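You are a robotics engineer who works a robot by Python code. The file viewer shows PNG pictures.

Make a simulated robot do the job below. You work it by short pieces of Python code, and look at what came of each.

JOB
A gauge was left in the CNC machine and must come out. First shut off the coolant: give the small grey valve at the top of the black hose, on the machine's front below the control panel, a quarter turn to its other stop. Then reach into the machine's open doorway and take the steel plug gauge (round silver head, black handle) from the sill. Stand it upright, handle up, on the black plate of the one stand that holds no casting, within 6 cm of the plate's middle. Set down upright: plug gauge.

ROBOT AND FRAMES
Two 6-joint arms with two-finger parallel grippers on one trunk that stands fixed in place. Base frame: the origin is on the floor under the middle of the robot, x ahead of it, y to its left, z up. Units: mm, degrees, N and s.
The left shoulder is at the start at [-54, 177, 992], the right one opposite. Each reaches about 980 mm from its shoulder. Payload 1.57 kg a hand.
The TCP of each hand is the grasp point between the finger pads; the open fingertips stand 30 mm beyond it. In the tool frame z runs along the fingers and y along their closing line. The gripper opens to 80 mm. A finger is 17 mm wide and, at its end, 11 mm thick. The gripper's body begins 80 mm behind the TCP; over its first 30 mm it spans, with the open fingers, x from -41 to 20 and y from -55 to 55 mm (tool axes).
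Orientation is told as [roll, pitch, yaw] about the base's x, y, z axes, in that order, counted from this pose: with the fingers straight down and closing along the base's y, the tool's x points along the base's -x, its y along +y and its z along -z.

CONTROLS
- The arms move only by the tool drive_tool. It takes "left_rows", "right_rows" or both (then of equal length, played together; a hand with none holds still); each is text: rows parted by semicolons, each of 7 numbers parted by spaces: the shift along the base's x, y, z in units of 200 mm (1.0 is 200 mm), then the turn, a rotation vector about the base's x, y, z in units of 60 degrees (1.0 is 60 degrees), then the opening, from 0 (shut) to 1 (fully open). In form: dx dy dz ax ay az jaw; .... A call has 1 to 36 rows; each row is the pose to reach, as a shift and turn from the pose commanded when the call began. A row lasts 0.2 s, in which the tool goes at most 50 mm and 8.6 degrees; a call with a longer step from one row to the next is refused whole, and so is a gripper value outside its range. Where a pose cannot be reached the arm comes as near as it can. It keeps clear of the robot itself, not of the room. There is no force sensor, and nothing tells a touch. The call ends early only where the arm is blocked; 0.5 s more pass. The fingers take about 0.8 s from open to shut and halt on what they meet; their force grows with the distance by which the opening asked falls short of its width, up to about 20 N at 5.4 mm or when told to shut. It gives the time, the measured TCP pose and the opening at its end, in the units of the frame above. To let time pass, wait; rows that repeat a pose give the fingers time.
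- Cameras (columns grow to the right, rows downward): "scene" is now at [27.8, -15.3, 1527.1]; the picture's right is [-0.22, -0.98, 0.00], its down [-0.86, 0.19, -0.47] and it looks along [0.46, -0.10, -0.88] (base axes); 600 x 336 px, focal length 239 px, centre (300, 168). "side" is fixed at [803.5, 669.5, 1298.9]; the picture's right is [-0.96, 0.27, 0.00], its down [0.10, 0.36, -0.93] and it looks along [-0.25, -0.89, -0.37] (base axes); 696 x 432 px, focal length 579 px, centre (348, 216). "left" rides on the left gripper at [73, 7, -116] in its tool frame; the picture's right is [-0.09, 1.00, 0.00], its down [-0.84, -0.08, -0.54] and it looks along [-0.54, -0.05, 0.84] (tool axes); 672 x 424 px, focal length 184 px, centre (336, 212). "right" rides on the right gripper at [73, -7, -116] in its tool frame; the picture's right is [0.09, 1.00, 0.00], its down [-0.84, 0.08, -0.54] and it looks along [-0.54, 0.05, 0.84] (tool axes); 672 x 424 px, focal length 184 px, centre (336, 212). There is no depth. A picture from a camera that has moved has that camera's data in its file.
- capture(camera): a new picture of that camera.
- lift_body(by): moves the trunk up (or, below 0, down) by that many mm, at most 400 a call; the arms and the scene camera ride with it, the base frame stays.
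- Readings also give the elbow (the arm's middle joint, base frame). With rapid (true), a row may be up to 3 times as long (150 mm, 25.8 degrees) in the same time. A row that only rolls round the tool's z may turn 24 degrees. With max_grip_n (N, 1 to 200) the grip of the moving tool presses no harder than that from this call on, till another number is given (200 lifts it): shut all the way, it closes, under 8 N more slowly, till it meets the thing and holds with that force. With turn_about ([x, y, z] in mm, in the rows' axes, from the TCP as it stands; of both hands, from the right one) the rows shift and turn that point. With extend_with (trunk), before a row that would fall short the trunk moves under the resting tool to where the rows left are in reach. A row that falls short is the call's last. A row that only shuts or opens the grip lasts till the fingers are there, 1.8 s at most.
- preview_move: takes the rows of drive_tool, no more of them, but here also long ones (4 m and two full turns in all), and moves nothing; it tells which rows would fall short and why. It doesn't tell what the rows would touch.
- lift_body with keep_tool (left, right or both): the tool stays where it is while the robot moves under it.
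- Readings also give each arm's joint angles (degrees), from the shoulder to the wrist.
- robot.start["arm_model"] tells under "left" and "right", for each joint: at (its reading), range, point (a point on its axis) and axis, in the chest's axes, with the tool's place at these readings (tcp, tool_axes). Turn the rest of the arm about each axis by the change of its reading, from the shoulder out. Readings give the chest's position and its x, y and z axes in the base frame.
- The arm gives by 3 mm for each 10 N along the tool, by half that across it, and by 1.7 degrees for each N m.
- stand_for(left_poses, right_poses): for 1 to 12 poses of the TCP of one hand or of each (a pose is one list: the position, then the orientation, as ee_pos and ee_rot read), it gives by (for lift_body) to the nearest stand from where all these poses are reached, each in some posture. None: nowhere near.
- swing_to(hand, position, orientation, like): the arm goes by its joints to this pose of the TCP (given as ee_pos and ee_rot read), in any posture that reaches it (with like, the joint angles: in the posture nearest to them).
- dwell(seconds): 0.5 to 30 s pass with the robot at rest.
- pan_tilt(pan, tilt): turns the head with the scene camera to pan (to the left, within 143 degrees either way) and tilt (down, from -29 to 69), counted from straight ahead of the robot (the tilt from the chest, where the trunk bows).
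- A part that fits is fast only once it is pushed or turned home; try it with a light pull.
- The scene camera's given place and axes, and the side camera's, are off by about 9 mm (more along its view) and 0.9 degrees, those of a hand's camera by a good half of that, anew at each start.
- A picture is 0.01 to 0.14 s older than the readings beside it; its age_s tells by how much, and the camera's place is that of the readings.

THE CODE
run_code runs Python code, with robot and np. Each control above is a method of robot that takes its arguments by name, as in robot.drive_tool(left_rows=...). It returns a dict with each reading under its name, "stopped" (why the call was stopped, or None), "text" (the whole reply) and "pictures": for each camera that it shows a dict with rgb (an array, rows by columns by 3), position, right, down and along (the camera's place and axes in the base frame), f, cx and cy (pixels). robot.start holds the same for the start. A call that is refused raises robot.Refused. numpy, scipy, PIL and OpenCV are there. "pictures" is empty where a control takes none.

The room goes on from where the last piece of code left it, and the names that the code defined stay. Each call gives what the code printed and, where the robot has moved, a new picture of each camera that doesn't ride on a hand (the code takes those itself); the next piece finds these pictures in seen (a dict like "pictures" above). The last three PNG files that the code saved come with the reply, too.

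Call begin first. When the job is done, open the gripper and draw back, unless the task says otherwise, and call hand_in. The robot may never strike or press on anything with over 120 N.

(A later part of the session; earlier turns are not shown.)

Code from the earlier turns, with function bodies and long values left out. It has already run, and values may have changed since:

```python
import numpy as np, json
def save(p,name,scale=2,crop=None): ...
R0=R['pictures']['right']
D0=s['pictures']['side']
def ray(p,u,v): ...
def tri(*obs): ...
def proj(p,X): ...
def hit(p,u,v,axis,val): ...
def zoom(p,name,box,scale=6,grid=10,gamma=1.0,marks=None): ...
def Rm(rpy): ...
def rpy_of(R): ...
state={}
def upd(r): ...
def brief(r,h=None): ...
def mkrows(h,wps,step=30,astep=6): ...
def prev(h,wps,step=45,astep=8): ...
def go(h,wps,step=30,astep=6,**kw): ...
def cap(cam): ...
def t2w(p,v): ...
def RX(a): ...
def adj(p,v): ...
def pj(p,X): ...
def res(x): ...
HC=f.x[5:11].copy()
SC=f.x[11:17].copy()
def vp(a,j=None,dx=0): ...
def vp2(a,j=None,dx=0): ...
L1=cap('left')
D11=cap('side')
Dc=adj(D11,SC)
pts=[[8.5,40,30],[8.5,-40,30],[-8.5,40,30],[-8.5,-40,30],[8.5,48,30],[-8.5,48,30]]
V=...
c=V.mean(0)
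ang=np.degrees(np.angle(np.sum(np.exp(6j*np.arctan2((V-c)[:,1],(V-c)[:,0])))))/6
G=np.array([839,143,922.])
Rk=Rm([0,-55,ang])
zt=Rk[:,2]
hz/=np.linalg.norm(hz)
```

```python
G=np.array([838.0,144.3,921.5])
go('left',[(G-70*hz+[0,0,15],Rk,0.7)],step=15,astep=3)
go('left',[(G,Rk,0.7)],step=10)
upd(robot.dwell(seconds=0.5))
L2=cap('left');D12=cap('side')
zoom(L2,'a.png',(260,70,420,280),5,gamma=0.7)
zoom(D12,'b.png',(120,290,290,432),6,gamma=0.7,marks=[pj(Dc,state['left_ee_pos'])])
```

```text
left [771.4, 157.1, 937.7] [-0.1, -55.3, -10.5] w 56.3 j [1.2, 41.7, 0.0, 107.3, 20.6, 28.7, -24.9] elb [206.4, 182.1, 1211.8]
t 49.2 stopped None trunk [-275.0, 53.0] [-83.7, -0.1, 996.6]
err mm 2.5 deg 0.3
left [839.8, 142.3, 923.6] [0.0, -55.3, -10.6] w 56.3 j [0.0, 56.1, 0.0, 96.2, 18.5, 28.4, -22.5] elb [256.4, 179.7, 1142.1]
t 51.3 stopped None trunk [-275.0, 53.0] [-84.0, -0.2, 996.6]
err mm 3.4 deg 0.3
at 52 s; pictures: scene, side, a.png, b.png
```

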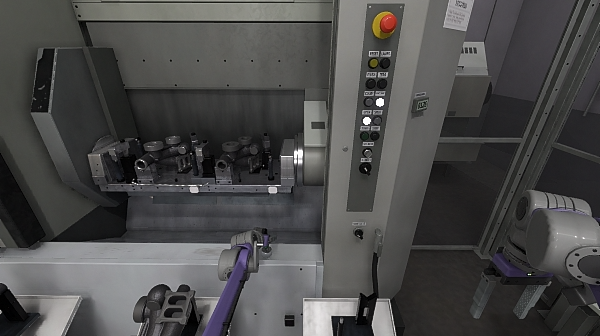

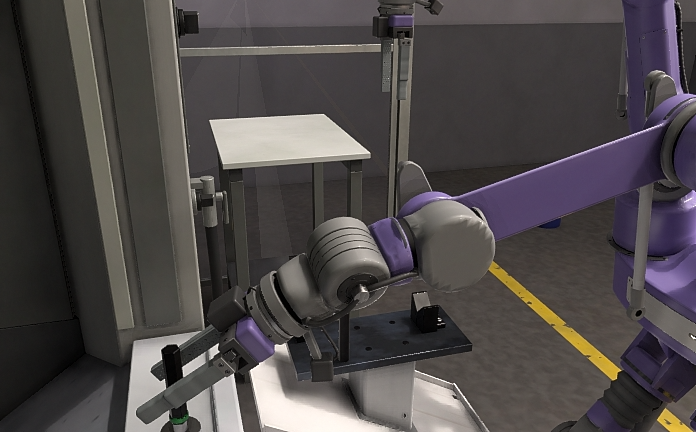

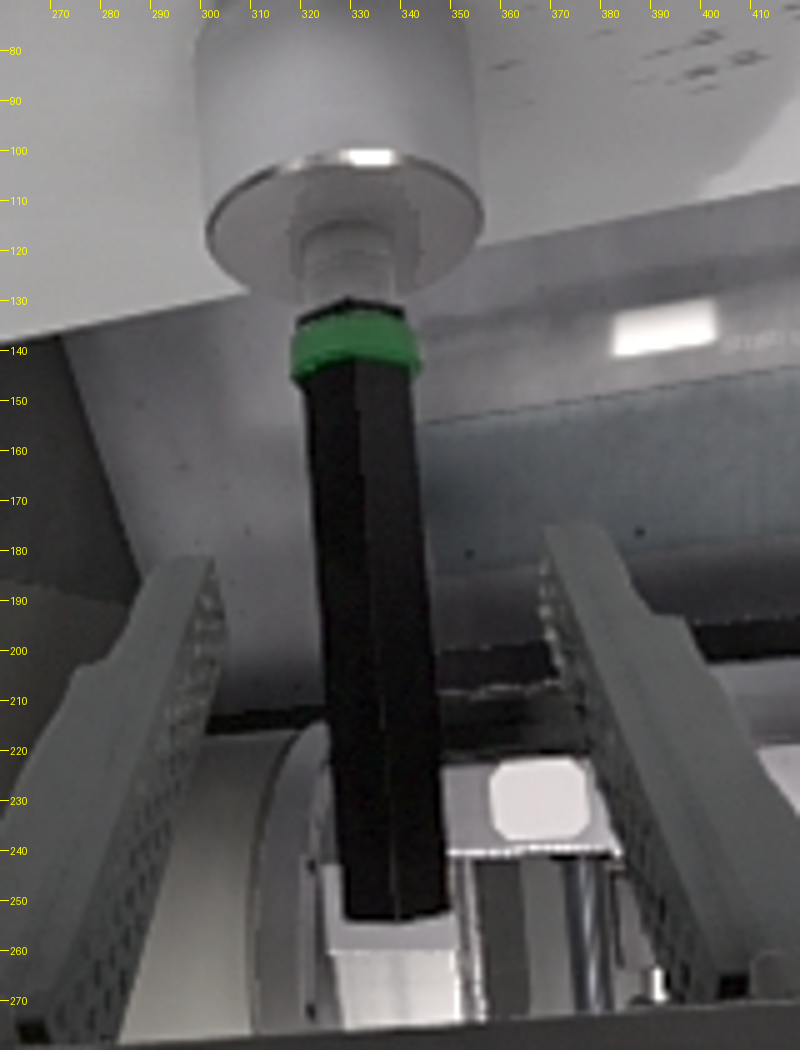

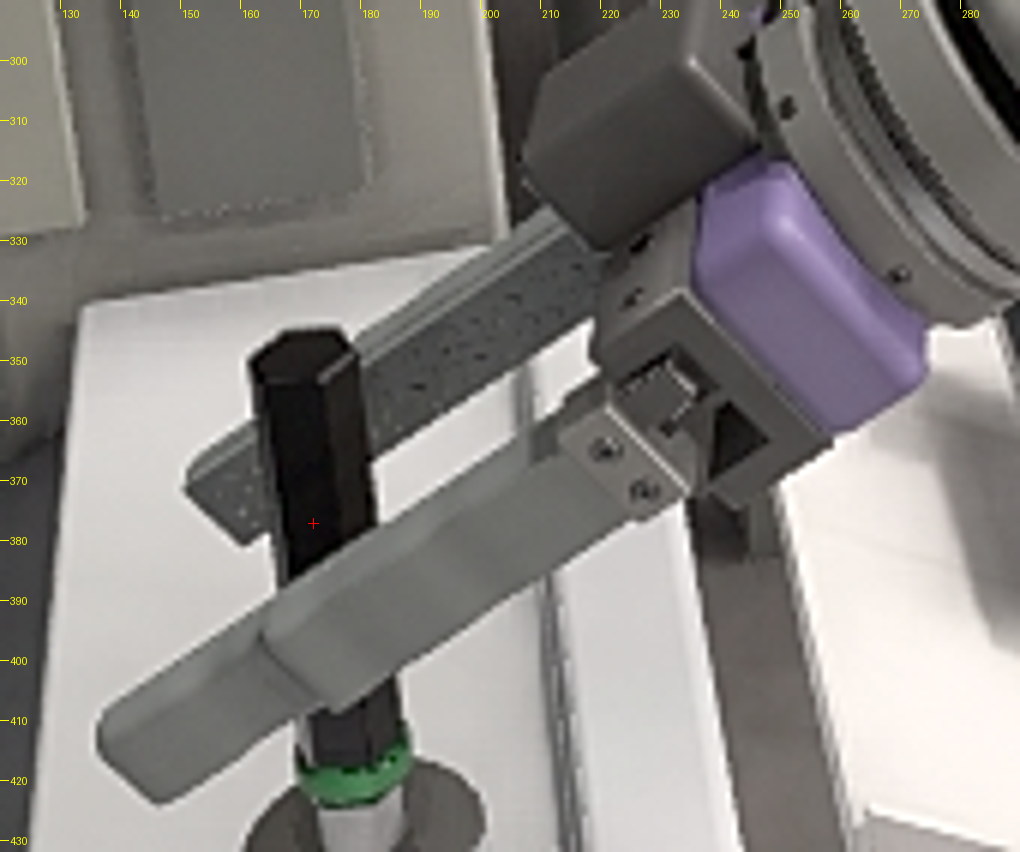

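```python
go('left',[(None,None,j) for j in (0.55,0.4,0.3,0.25,0.2,0.15,0.0,0.0)],max_grip_n=200)
upd(robot.dwell(seconds=0.5))
L3=cap('left');D13=cap('side');grip_pose=(np.array(state['left_ee_pos']),Rm(state['left_ee_rot']));print(grip_pose[0],state['left_ee_rot'],state['left_width'])
go('left',[(G+[0,0,30],None)],step=6)
upd(robot.dwell(seconds=0.7))
L4=cap('left');D14=cap('side')
zoom(L3,'a.png',(260,40,420,280),4,gamma=0.7)
zoom(L4,'b.png',(260,40,420,280),4,gamma=0.7)
zoom(D14,'c.png',(120,290,290,432),6,gamma=0.7,marks=[pj(Dc,state['left_ee_pos'])])
```

```text
left [839.9, 142.1, 923.3] [0.0, -55.2, -10.7] w 19.1 j [0.0, 56.2, 0.0, 96.3, 18.5, 28.4, -22.6] elb [256.4, 179.7, 1142.1]
t 53.9 stopped None trunk [-275.0, 53.0] [-84.0, -0.2, 996.6]
err mm 3.4 deg 0.3
[839.9 142.1 923.3] [0.0, -55.2, -10.7] 19.1
left [838.5, 144.7, 951.9] [0.0, -55.2, -10.6] w 19.1 j [0.1, 54.5, 0.0, 92.4, 18.6, 28.4, -22.7] elb [253.8, 176.9, 1149.5]
t 55.9 stopped None trunk [-275.0, 53.0] [-83.7, -0.1, 996.6]
err mm 0.8 deg 0.3
at 57 s; pictures: scene, side, a.png, b.png, c.png
```

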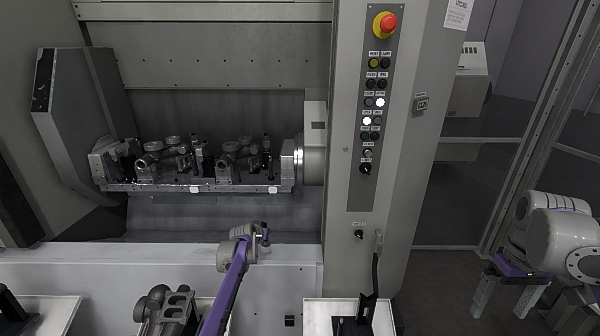

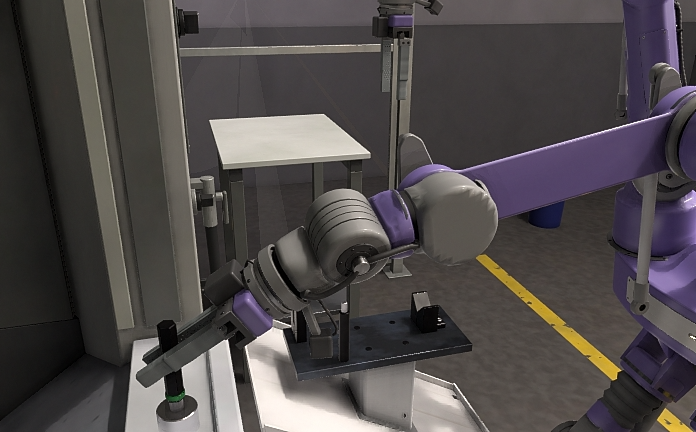

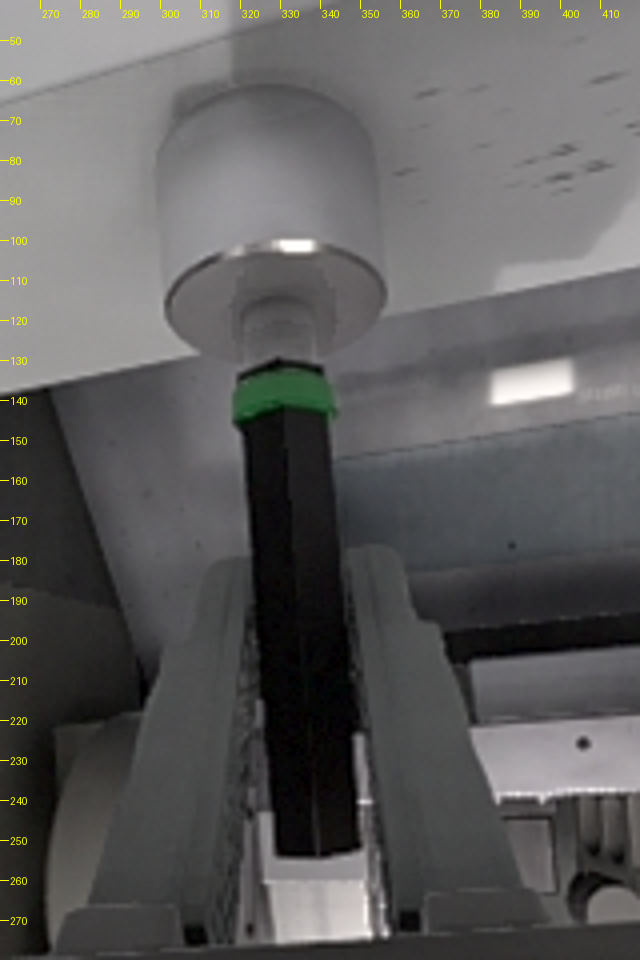

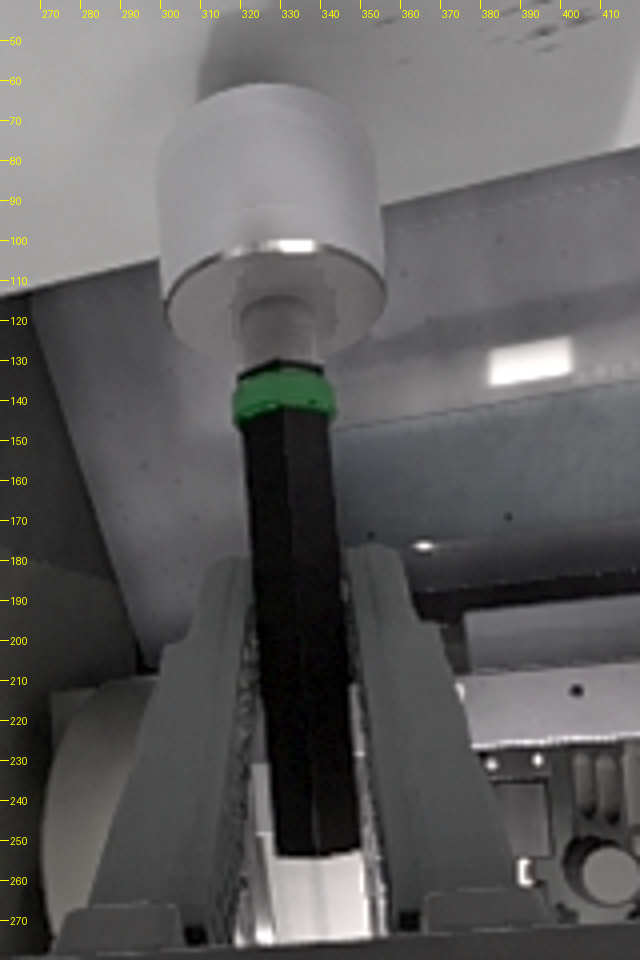

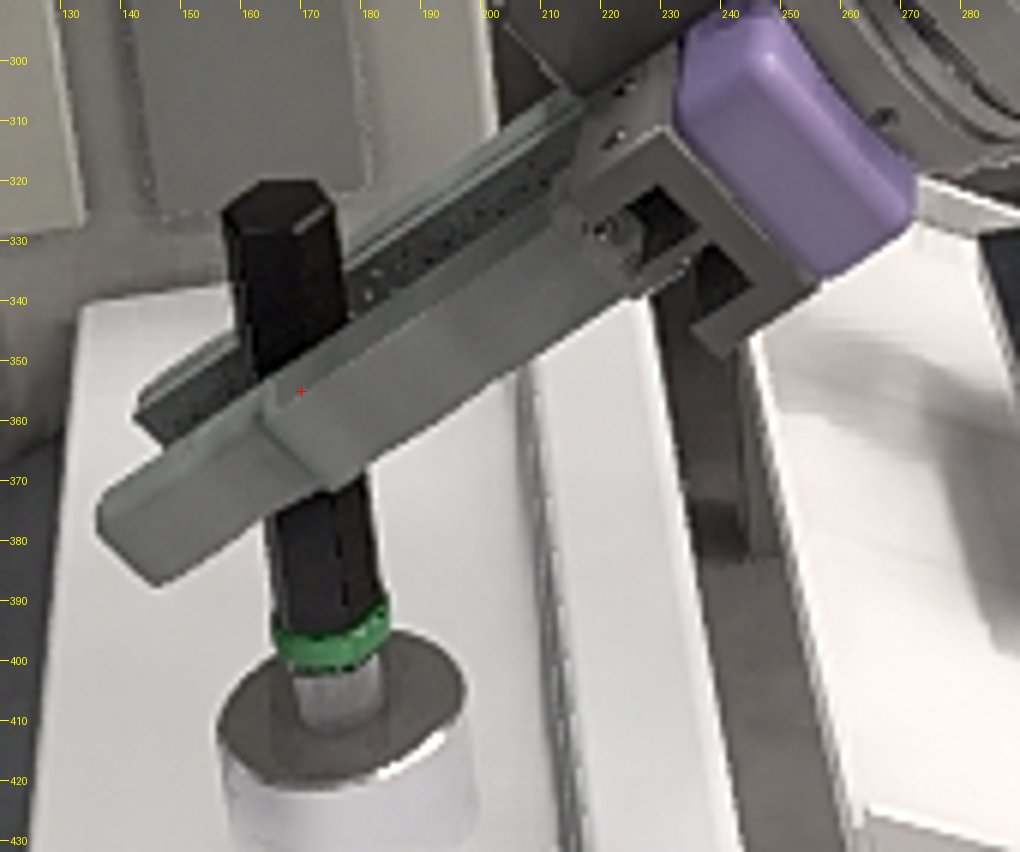

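```python
go('left',[([800,144,1010],None),([620,110,1030],None)],step=15)
upd(robot.dwell(seconds=0.5))
R12=cap('right');D15=cap('side')
zoom(R0,'a.png',(320,95,410,235),7,gamma=0.55)
zoom(R12,'b.png',(350,95,480,235),7,gamma=0.55)
zoom(D0,'c.png',(275,290,480,390),6,gamma=0.6)
```

```text
left [621.2, 110.0, 1029.9] [0.0, -55.2, -10.6] w 19.1 j [-4.1, 11.9, 0.0, 109.1, 11.0, 27.3, -14.1] elb [68.0, 168.2, 1312.0]
t 60.6 stopped None trunk [-275.0, 53.0] [-83.9, -0.2, 996.5]
err mm 1.2 deg 0.3
at 61 s; pictures: scene, side, a.png, b.png, c.png
```

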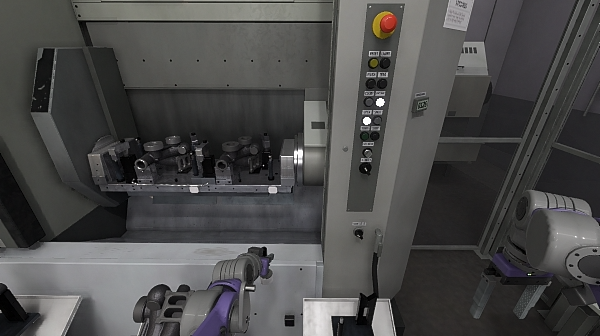

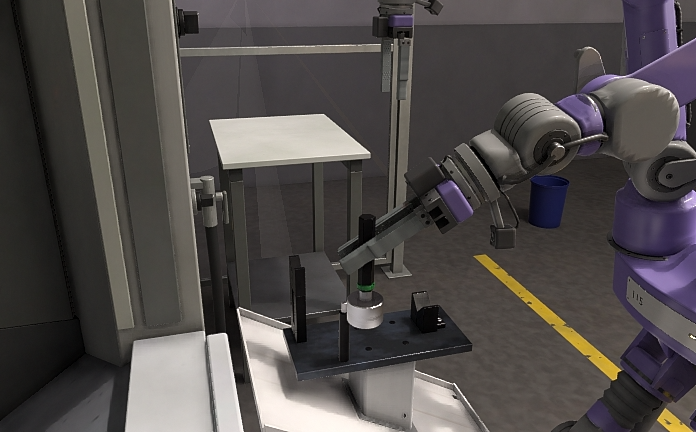

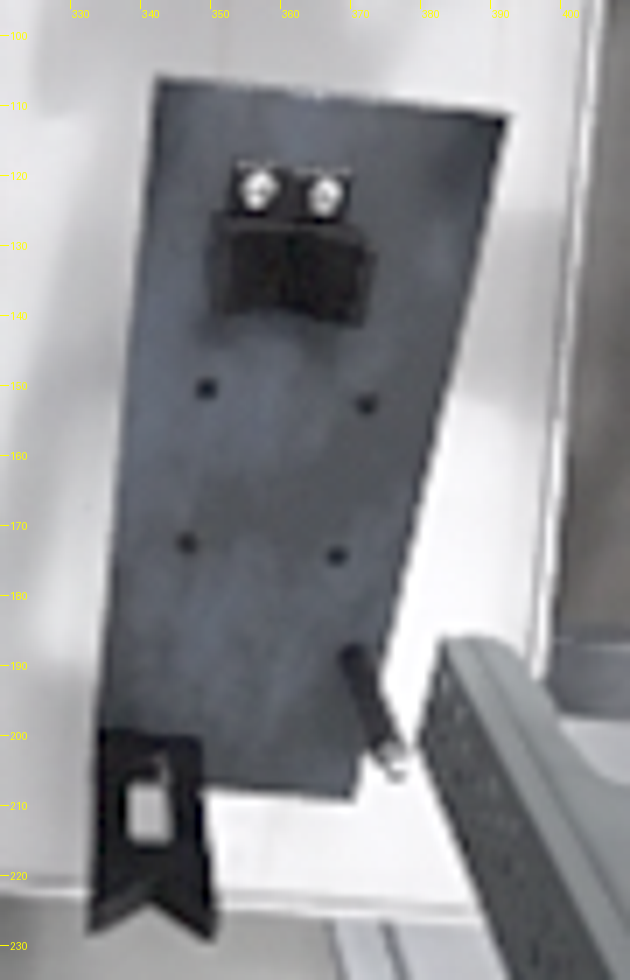

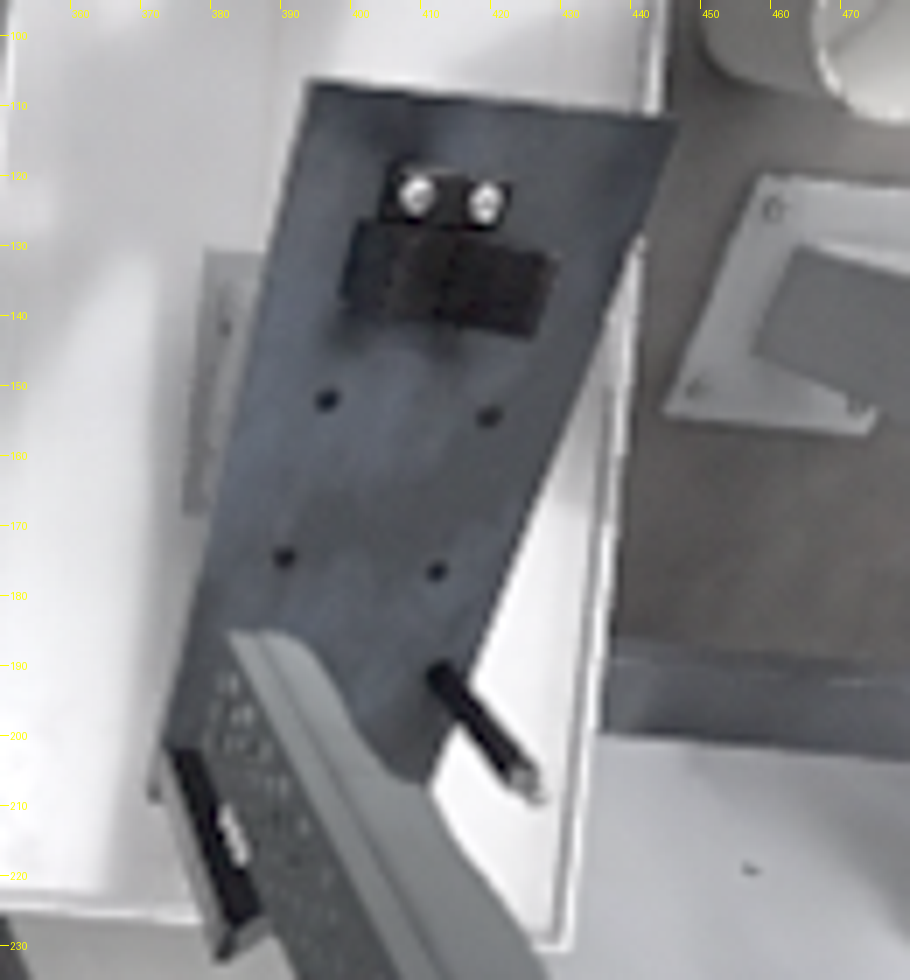

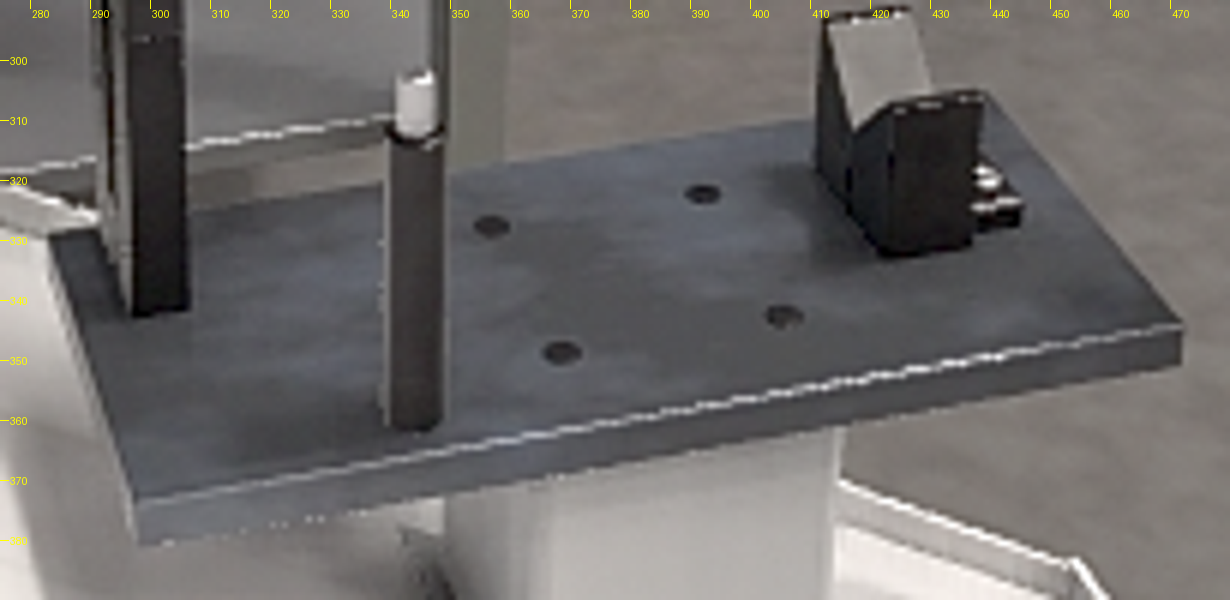

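```python
R0c=adj(R0,HC);R12c=adj(R12,HC)
holes=[((349.4,150.5),(396.7,152),(392.2,322.2)),((372.2,152.7),(419.7,154.5),(405.6,342.6)),((346.7,172.6),(390.6,174.7),(356.9,327.5)),((368,174.3),(412.3,176.6),(368.6,348.6))]
H=[]
for a,b,c_ in holes:
    x,e=tri((R0c,*a),(R12c,*b),(Dc,*c_));H.append(x);print(x,e)
print('holes mid',np.mean(H,0))
print(tri((R0c,342.2,106),(R12c,393.7,106.3),(Dc,439,305)),tri((R0c,393,111.5),(R12c,447,112),(Dc,472,343.5)),tri((R0c,370.5,209),(Dc,297.5,373.5)),hit(Dc,283,328.3,2,np.mean(H,0)[2]))
print('Vblock top',tri((R0c,373.5,131),(R12c,429.5,132),(Dc,438,306)))
zoom(D15,'a.png',(325,205,415,340),8,gamma=0.7,marks=[pj(Dc,np.array(state['left_ee_pos'])+[-1.5,1,dz]) for dz in (36,0,-49,-90,-95,-100)])
```

```text
[ 457.9 -219.4  703.2] [0.6, 0.8, 0.2]
[ 458.6 -149.8  702.8] [0.7, 0.5, 0.3]
[ 527.8 -219.6  703.7] [0.6, 1.0, 0.6]
[ 527.8 -150.2  703.1] [0.6, 0.8, 0.2]
holes mid [ 493.025 -184.75   703.2  ]
(array([ 344.7, -255.2,  701.1]), [2.2, 2.0, 0.5]) (array([ 345.1, -114.7,  701.9]), [0.8, 0.7, 0.5]) (array([ 661.1, -117.2,  701.4]), [1.6, 1.6]) [ 661.5 -257.2  703.2]
Vblock top (array([ 390.1, -168.8,  756. ]), [1.0, 0.7, 0.5])
at 61 s; pictures: a.png
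```

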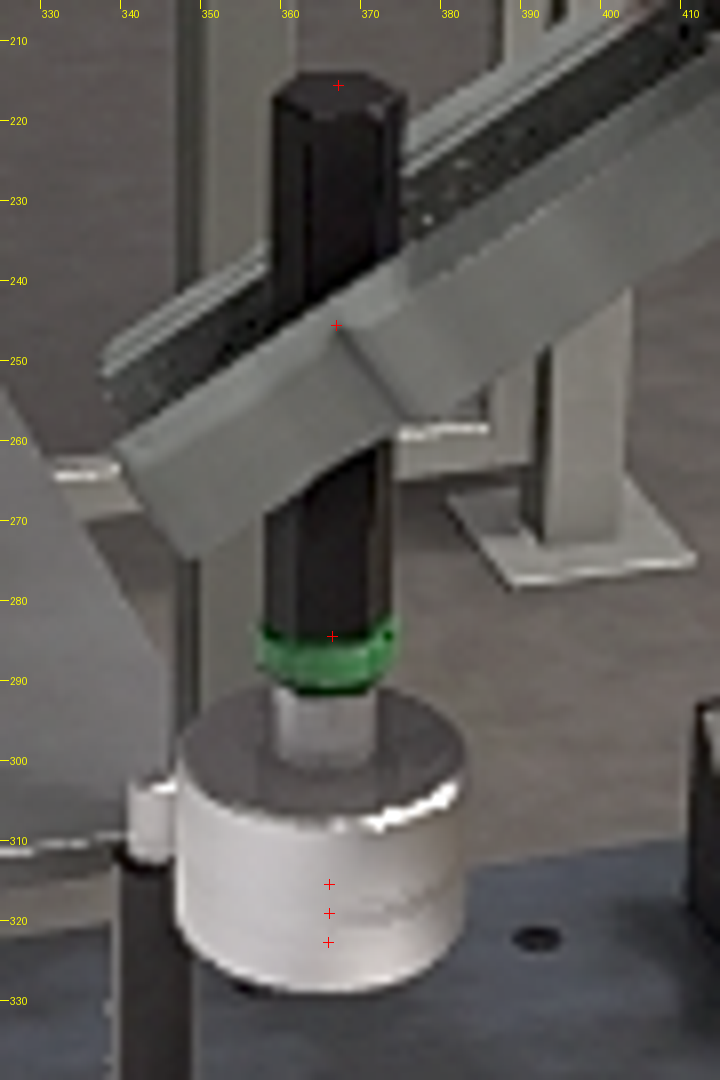

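```python
Rp=Rm([0,-55,-38])
T=np.array([501,-185.5,797.5])
prev('left',[([540,-60,1000],Rm([0,-55,-28])),(T+[0,0,160],Rp),(T,Rp)])
go('left',[([540,-60,1000],Rm([0,-55,-28])),(T+[0,0,160],Rp)],step=18,astep=3)
go('left',[(T+[0,0,20],Rp)],step=12)
upd(robot.dwell(seconds=0.7))
L5=cap('left');D16=cap('side');R13=cap('right')
tp=np.array(state['left_ee_pos'])
zoom(D16,'a.png',(325,230,465,370),7,gamma=0.7,marks=[pj(Dc,tp+[-1,1,dz]) for dz in (36,0,-49,-95)]+[pj(Dc,[tp[0]-1,tp[1]+1,702.5])])
zoom(L5,'b.png',(220,0,460,280),4,gamma=0.7)
zoom(R13,'c.png',(350,95,480,235),7,gamma=0.55)
```

```text
13 every row is in reach
left [501.9, -186.4, 957.1] [0.3, -54.9, -38.0] w 19.1 j [-32.4, 18.1, 0.0, 124.0, 4.3, 28.5, -10.8] elb [81.5, 119.2, 1302.7]
t 65.4 stopped None trunk [-275.0, 53.0] [-83.8, -0.2, 996.6]
err mm 1.3 deg 0.3
left [501.2, -185.9, 817.0] [0.3, -54.9, -38.0] w 19.1 j [-31.2, 37.3, 0.0, 145.8, 6.6, 28.6, -13.4] elb [162.4, 69.3, 1240.9]
t 68.2 stopped None trunk [-275.0, 53.0] [-83.8, -0.3, 996.6]
err mm 0.7 deg 0.3
at 69 s; pictures: scene, side, a.png, b.png, c.png
```

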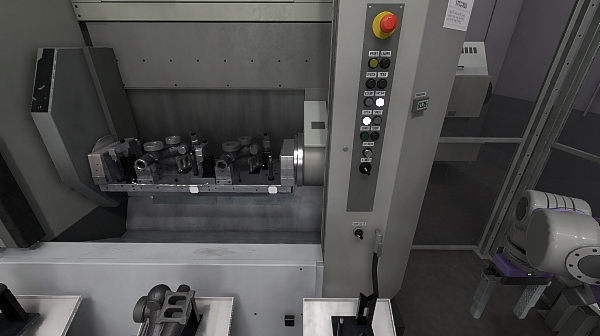

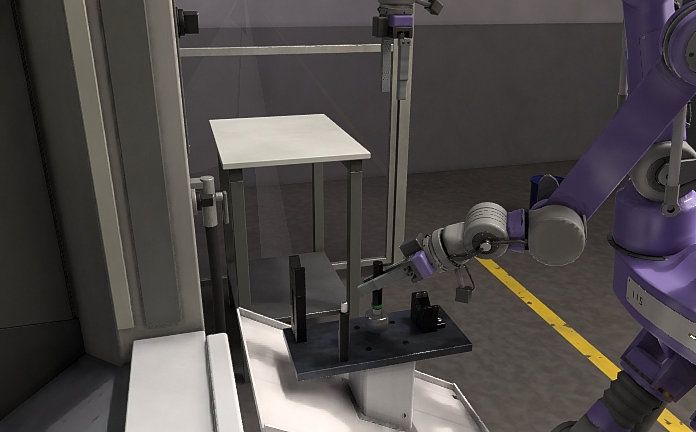

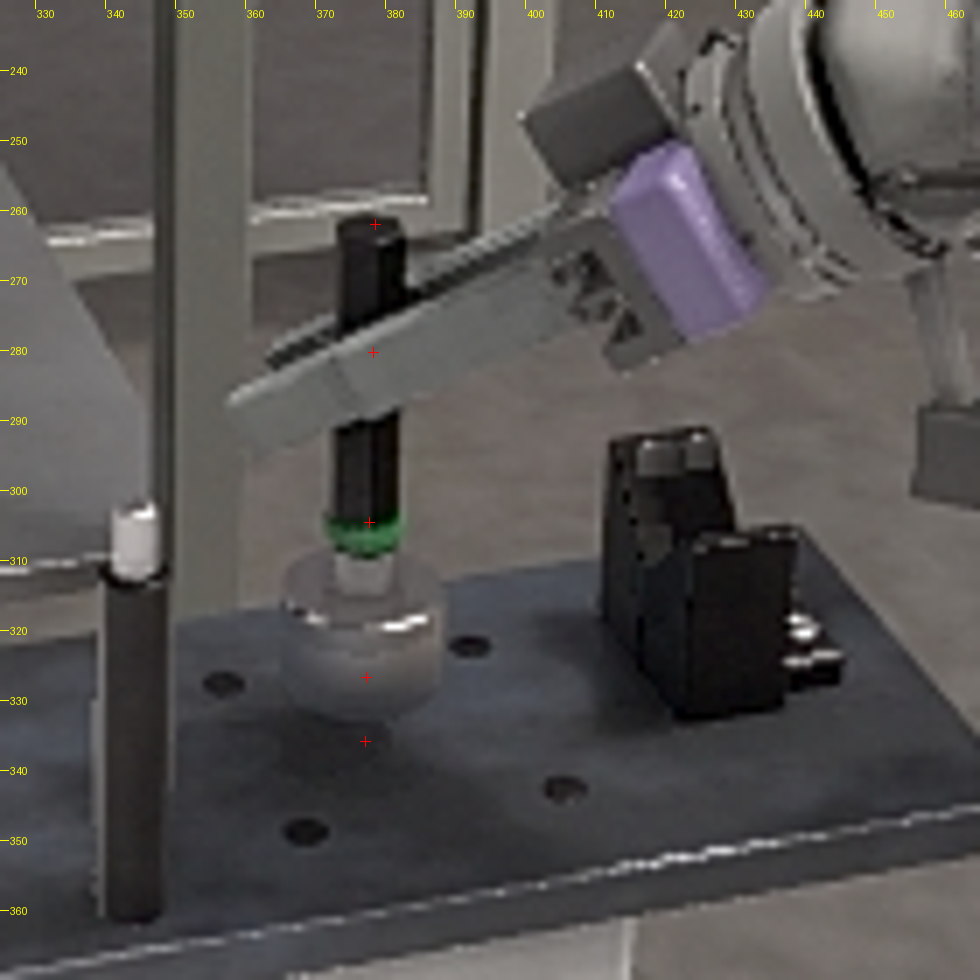

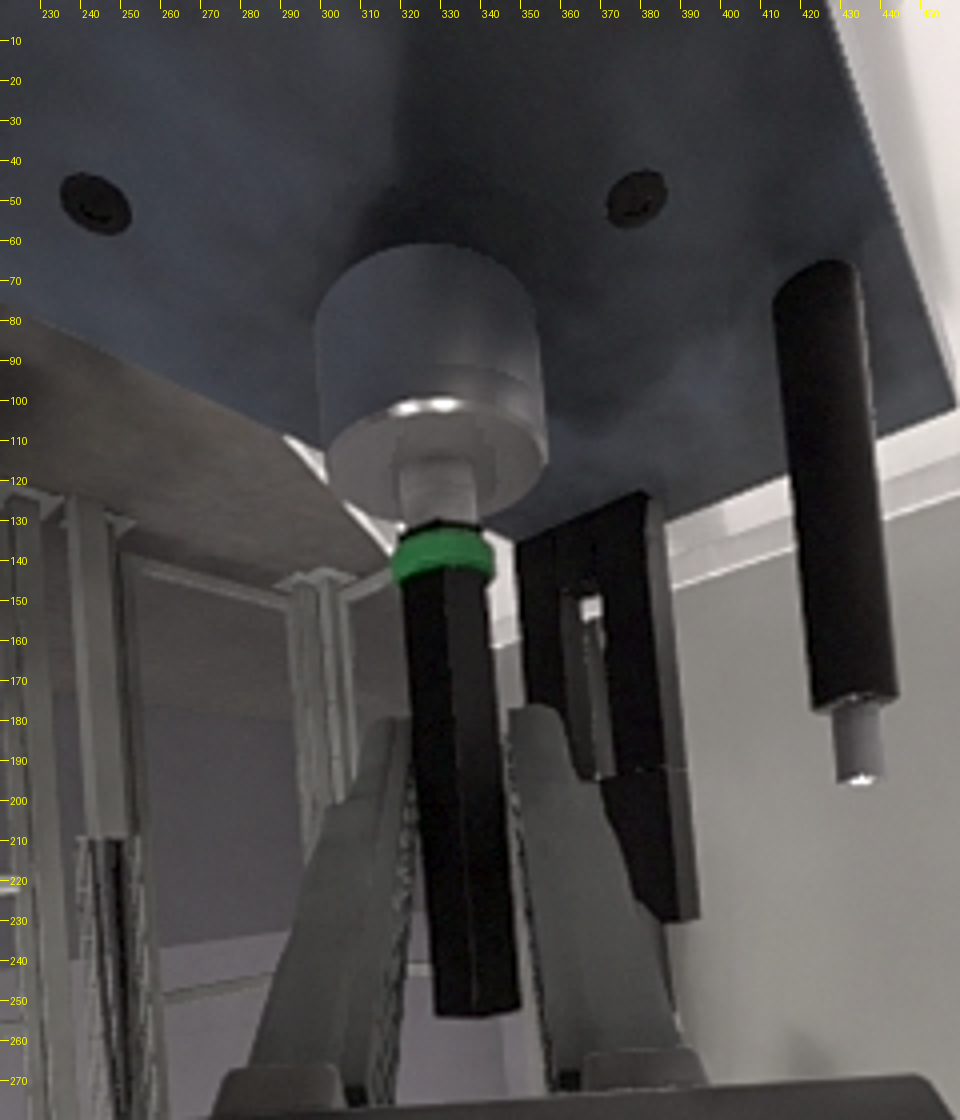

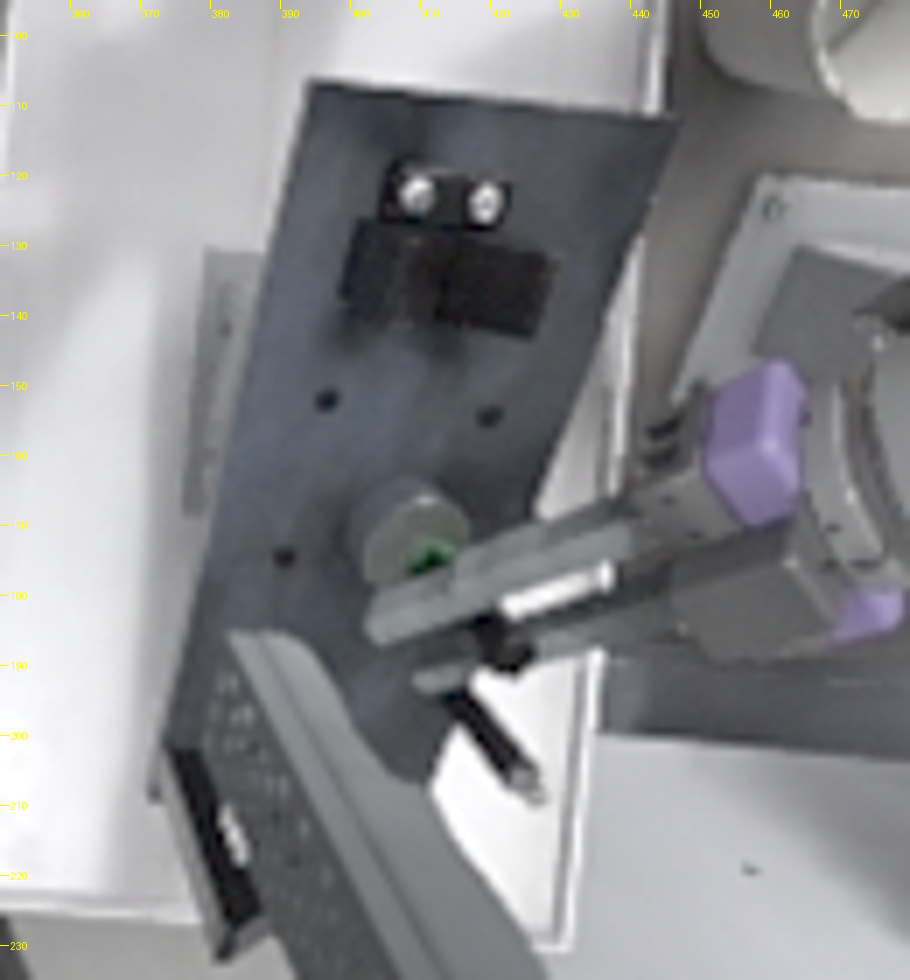

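```python
def ring(p,box=(305,115,355,160)):
    a=np.asarray(p['rgb']).astype(float)[box[1]:box[3],box[0]:box[2]]
    w=np.clip(a[...,1]-np.maximum(a[...,0],a[...,2])-8,0,None)
    yy,xx=np.mgrid[box[1]:box[3],box[0]:box[2]]
    return np.array([(w*xx).sum()/w.sum(),(w*yy).sum()/w.sum()]).round(2)
print(ring(L3),ring(L4),ring(L5))
r0=ring(L5)
def holev(p,box):
    a=np.asarray(p['rgb']).astype(float).mean(2)[box[1]:box[3],box[0]:box[2]]
    w=np.clip(np.median(a)*0.75-a,0,None);yy,xx=np.mgrid[box[1]:box[3],box[0]:box[2]]
    return np.array([(w*xx).sum()/w.sum(),(w*yy).sum()/w.sum()]).round(2)
for dz in (7,4,2,0,-2):
    go('left',[(T+[0,0,dz],Rp)],step=4)
    upd(robot.dwell(seconds=0.5))
    Lx=cap('left');rr=ring(Lx)
    print('== dz',dz,'cmd z',T[2]+dz,'meas',state['left_ee_pos'],'ring',rr,'hole',holev(Lx,(225,40,262,85)))
    if abs(rr[1]-r0[1])>0.6 or state['left_ee_pos'][2]-(T[2]+dz)>2.0: break
zoom(Lx,'b.png',(220,0,460,280),4,gamma=0.7)
D17=cap('side')
zoom(D17,'a.png',(325,230,465,370),7,gamma=0.7)
```

```text
[330.36 138.16] [330.57 137.91] [328.85 137.8 ]
left [501.5, -186.0, 806.4] [0.3, -54.9, -38.0] w 19.1 j [-31.2, 39.2, 0.0, 147.4, 6.7, 28.6, -13.4] elb [165.2, 61.7, 1227.9]
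t 69.9 stopped None trunk [-275.0, 53.0] [-83.7, -0.3, 996.6]
err mm 2.0 deg 0.3
== dz 7 cmd z 804.5 meas [501.4, -186.0, 806.5] ring [329.1  137.76] hole [245.15  66.26]
left [501.0, -185.7, 802.6] [0.3, -54.9, -38.0] w 19.1 j [-31.0, 39.7, 0.0, 147.7, 6.9, 28.7, -13.7] elb [170.1, 63.2, 1226.7]
t 71.1 stopped None trunk [-275.0, 53.0] [-83.8, -0.2, 996.6]
err mm 1.1 deg 0.3
== dz 4 cmd z 801.5 meas [502.0, -186.0, 803.4] ring [329.63 137.83] hole [245.08  71.23]
left [503.0, -185.1, 801.2] [0.3, -54.9, -38.0] w 19.1 j [-31.1, 40.1, 0.0, 148.0, 6.8, 28.6, -13.6] elb [167.8, 61.7, 1225.5]
t 72.0 stopped None trunk [-275.0, 53.0] [-83.8, -0.3, 996.6]
err mm 2.7 deg 0.3
== dz 2 cmd z 799.5 meas [503.0, -185.1, 801.2] ring [329.24 137.78] hole [244.86  73.23]
left [502.0, -186.1, 799.2] [0.3, -54.9, -38.0] w 19.1 j [-31.1, 40.4, 0.0, 148.3, 6.8, 28.6, -13.6] elb [171.5, 62.9, 1224.2]
t 73.2 stopped None trunk [-275.0, 53.0] [-83.8, -0.2, 996.6]
err mm 2.1 deg 0.3
== dz 0 cmd z 797.5 meas [502.0, -186.4, 799.2] ring [329.65 137.85] hole [245.88  76.73]
left [502.5, -186.7, 798.1] [0.2, -54.9, -38.0] w 19.1 j [-31.0, 40.6, 0.0, 148.5, 7.0, 28.6, -13.8] elb [171.6, 62.0, 1223.3]
t 74.0 stopped None trunk [-275.0, 53.0] [-83.9, -0.2, 996.6]
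err mm 3.2 deg 0.2
== dz -2 cmd z 795.5 meas [502.4, -186.5, 798.0] ring [329.21 137.74] hole [245.12  78.14]
at 75 s; pictures: scene, side, b.png, a.png
```

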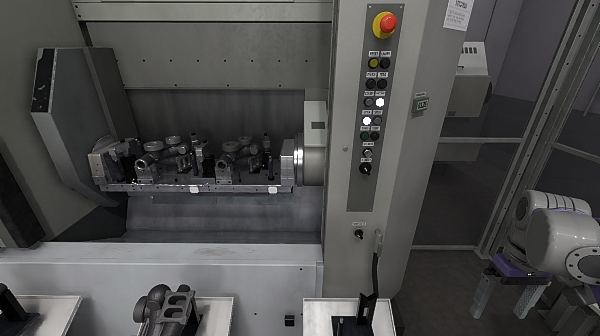

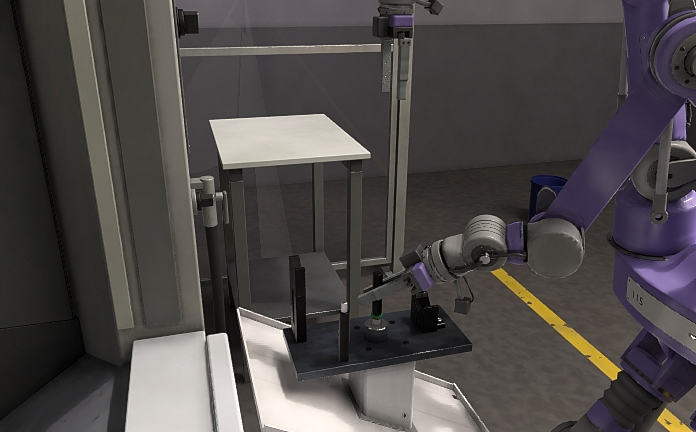

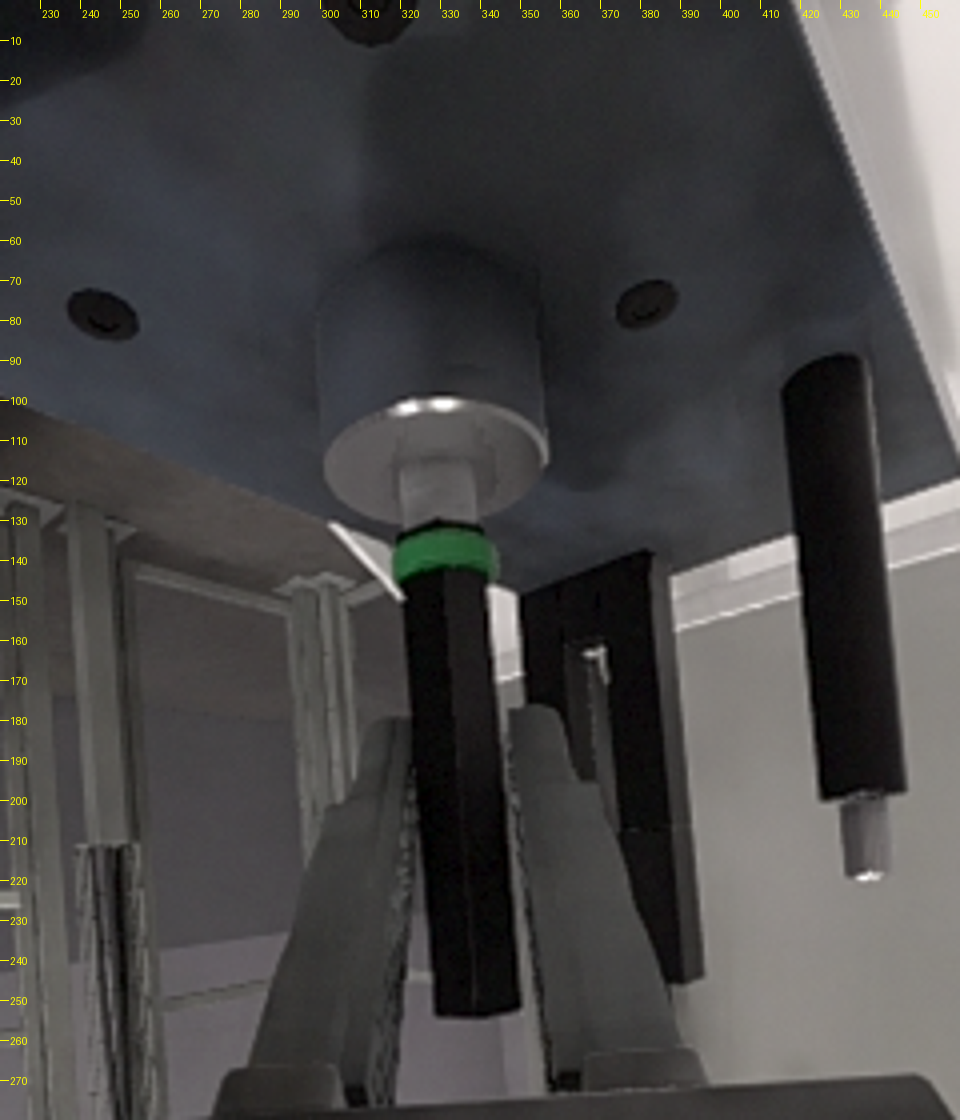

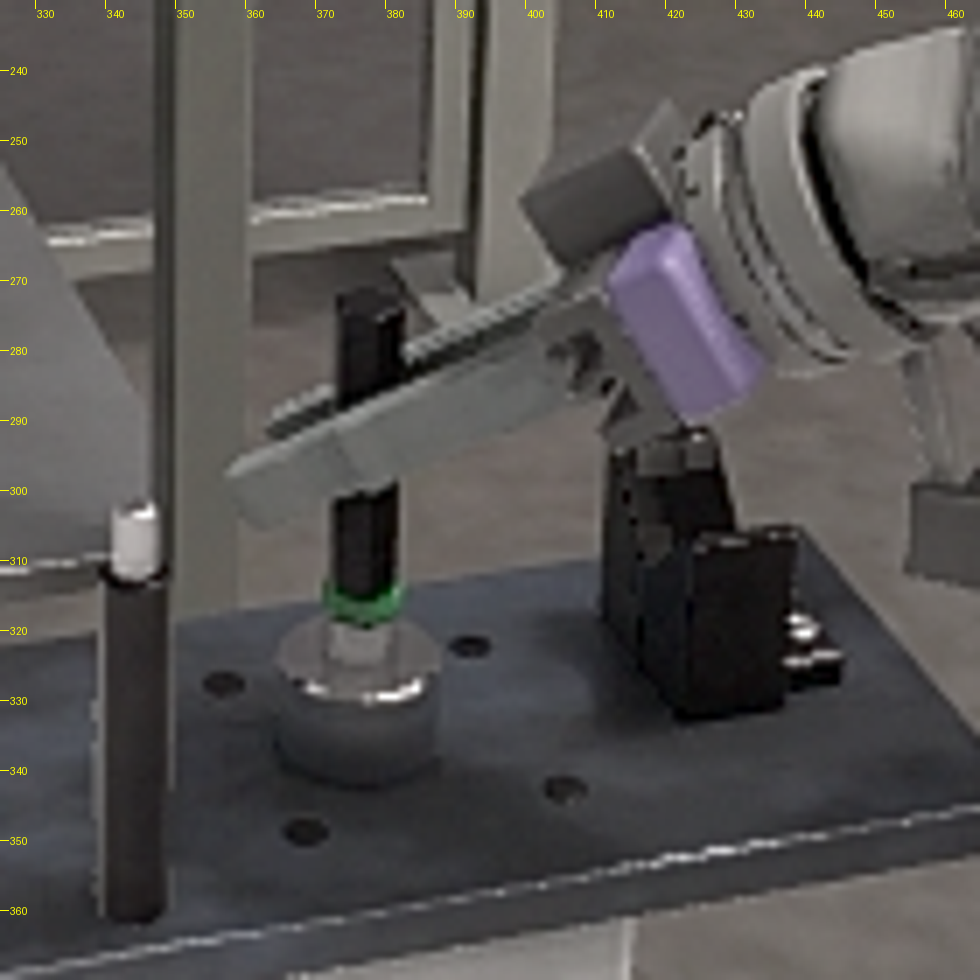

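```python
for dz in (-4,):
    go('left',[(T+[0,0,dz],Rp)],step=4)
    upd(robot.dwell(seconds=0.5))
    Lx=cap('left');rr=ring(Lx)
    print('== dz',dz,'cmd z',T[2]+dz,'meas',state['left_ee_pos'],'ring',rr,'hole',holev(Lx,(225,55,262,95)))
zoom(Lx,'b.png',(220,0,460,280),4,gamma=0.6)
```

```text
left [502.3, -186.4, 798.0] [0.0, -55.2, -37.9] w 19.1 j [-30.9, 40.7, 0.0, 148.6, 7.2, 28.5, -13.9] elb [171.7, 62.5, 1221.0]
t 74.9 stopped None trunk [-275.0, 53.0] [-84.3, -0.0, 996.6]
err mm 4.8 deg 0.2
== dz -4 cmd z 793.5 meas [502.4, -186.4, 798.0] ring [328.98 137.85] hole [245.11  78.15]
at 75 s; pictures: scene, side, b.png
```

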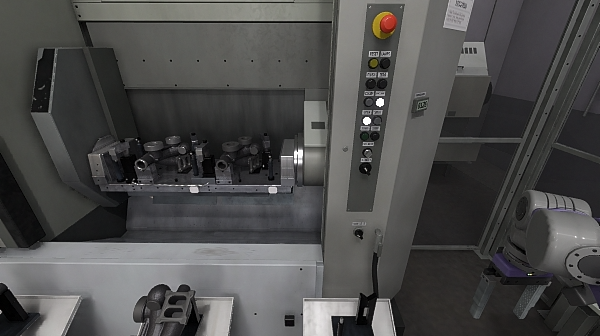

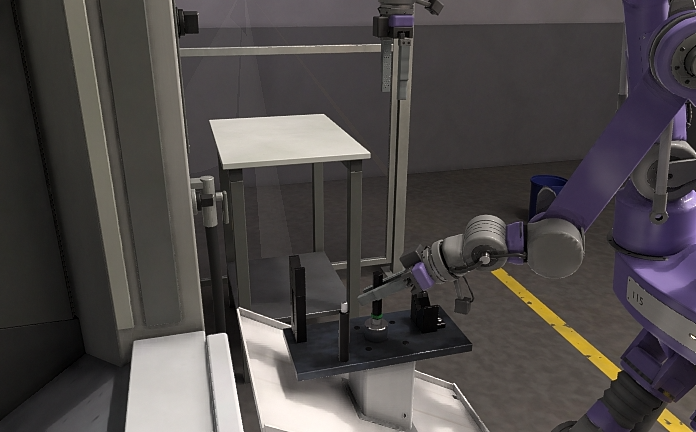

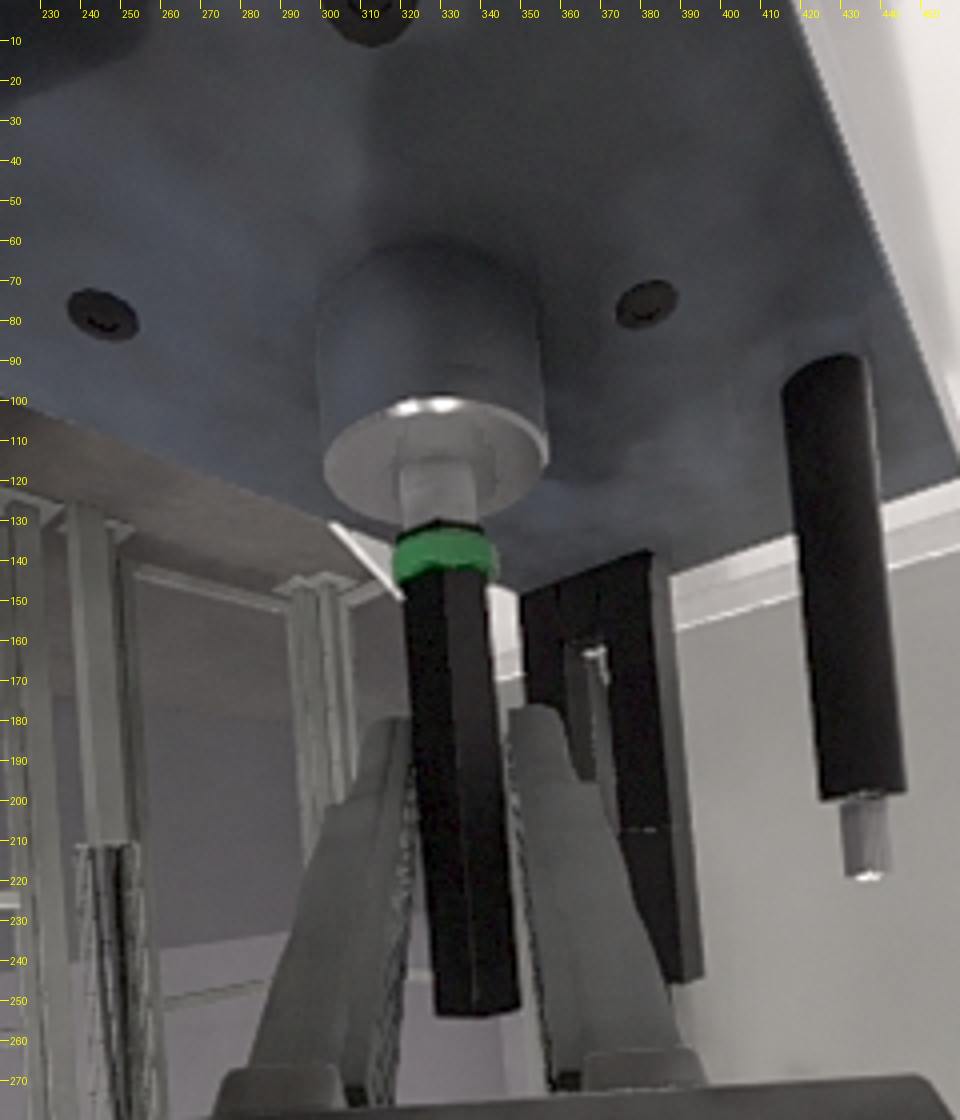

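```python
go('left',[(T+[0,0,-2],Rp)])
go('left',[(None,None,j) for j in (0.15,0.2,0.25,0.3,0.4,0.55,0.7,0.7)])
upd(robot.dwell(seconds=0.5))
L6=cap('left')
zt=Rp[:,2]
go('left',[(T-75*zt,Rp)],step=10)
go('left',[(T-90*zt+[0,0,120],Rp,1.0)],step=20)
upd(robot.dwell(seconds=0.5))
D18=cap('side');R14=cap('right')
zoom(L6,'b.png',(220,0,460,280),3,gamma=0.6)
zoom(D18,'a.png',(275,240,480,390),6,gamma=0.7)
zoom(R14,'c.png',(350,95,480,235),7,gamma=0.55)
```

```text
left [502.4, -186.4, 798.0] [0.1, -55.2, -38.0] w 19.1 j [-30.9, 40.6, 0.0, 148.6, 7.2, 28.5, -13.9] elb [171.7, 62.5, 1221.0]
t 75.8 stopped None trunk [-275.0, 53.0] [-84.2, -0.1, 996.5]
err mm 3.0 deg 0.2
left [500.5, -185.1, 796.5] [0.1, -55.1, -37.9] w 56.1 j [-31.0, 40.9, 0.0, 148.8, 7.2, 28.5, -13.9] elb [172.4, 61.8, 1220.0]
t 78.4 stopped None trunk [-275.0, 53.0] [-84.0, -0.2, 996.6]
err mm 1.2 deg 0.2
left [453.4, -149.2, 841.7] [0.1, -55.1, -37.9] w 56.1 j [-30.4, 28.8, 0.0, 150.0, 8.2, 28.6, -15.1] elb [130.3, 91.6, 1272.3]
t 81.0 stopped None trunk [-275.0, 53.0] [-84.0, -0.2, 996.5]
err mm 2.1 deg 0.2
left [443.8, -139.6, 970.8] [-0.1, -54.8, -37.9] w 80.1 j [-31.4, 6.6, 0.0, 126.2, 6.3, 28.8, -12.8] elb [26.5, 155.8, 1323.7]
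t 82.7 stopped None trunk [-275.0, 53.0] [-84.2, -0.1, 996.5]
err mm 2.0 deg 0.2
at 83 s; pictures: scene, side, b.png, a.png, c.png
```

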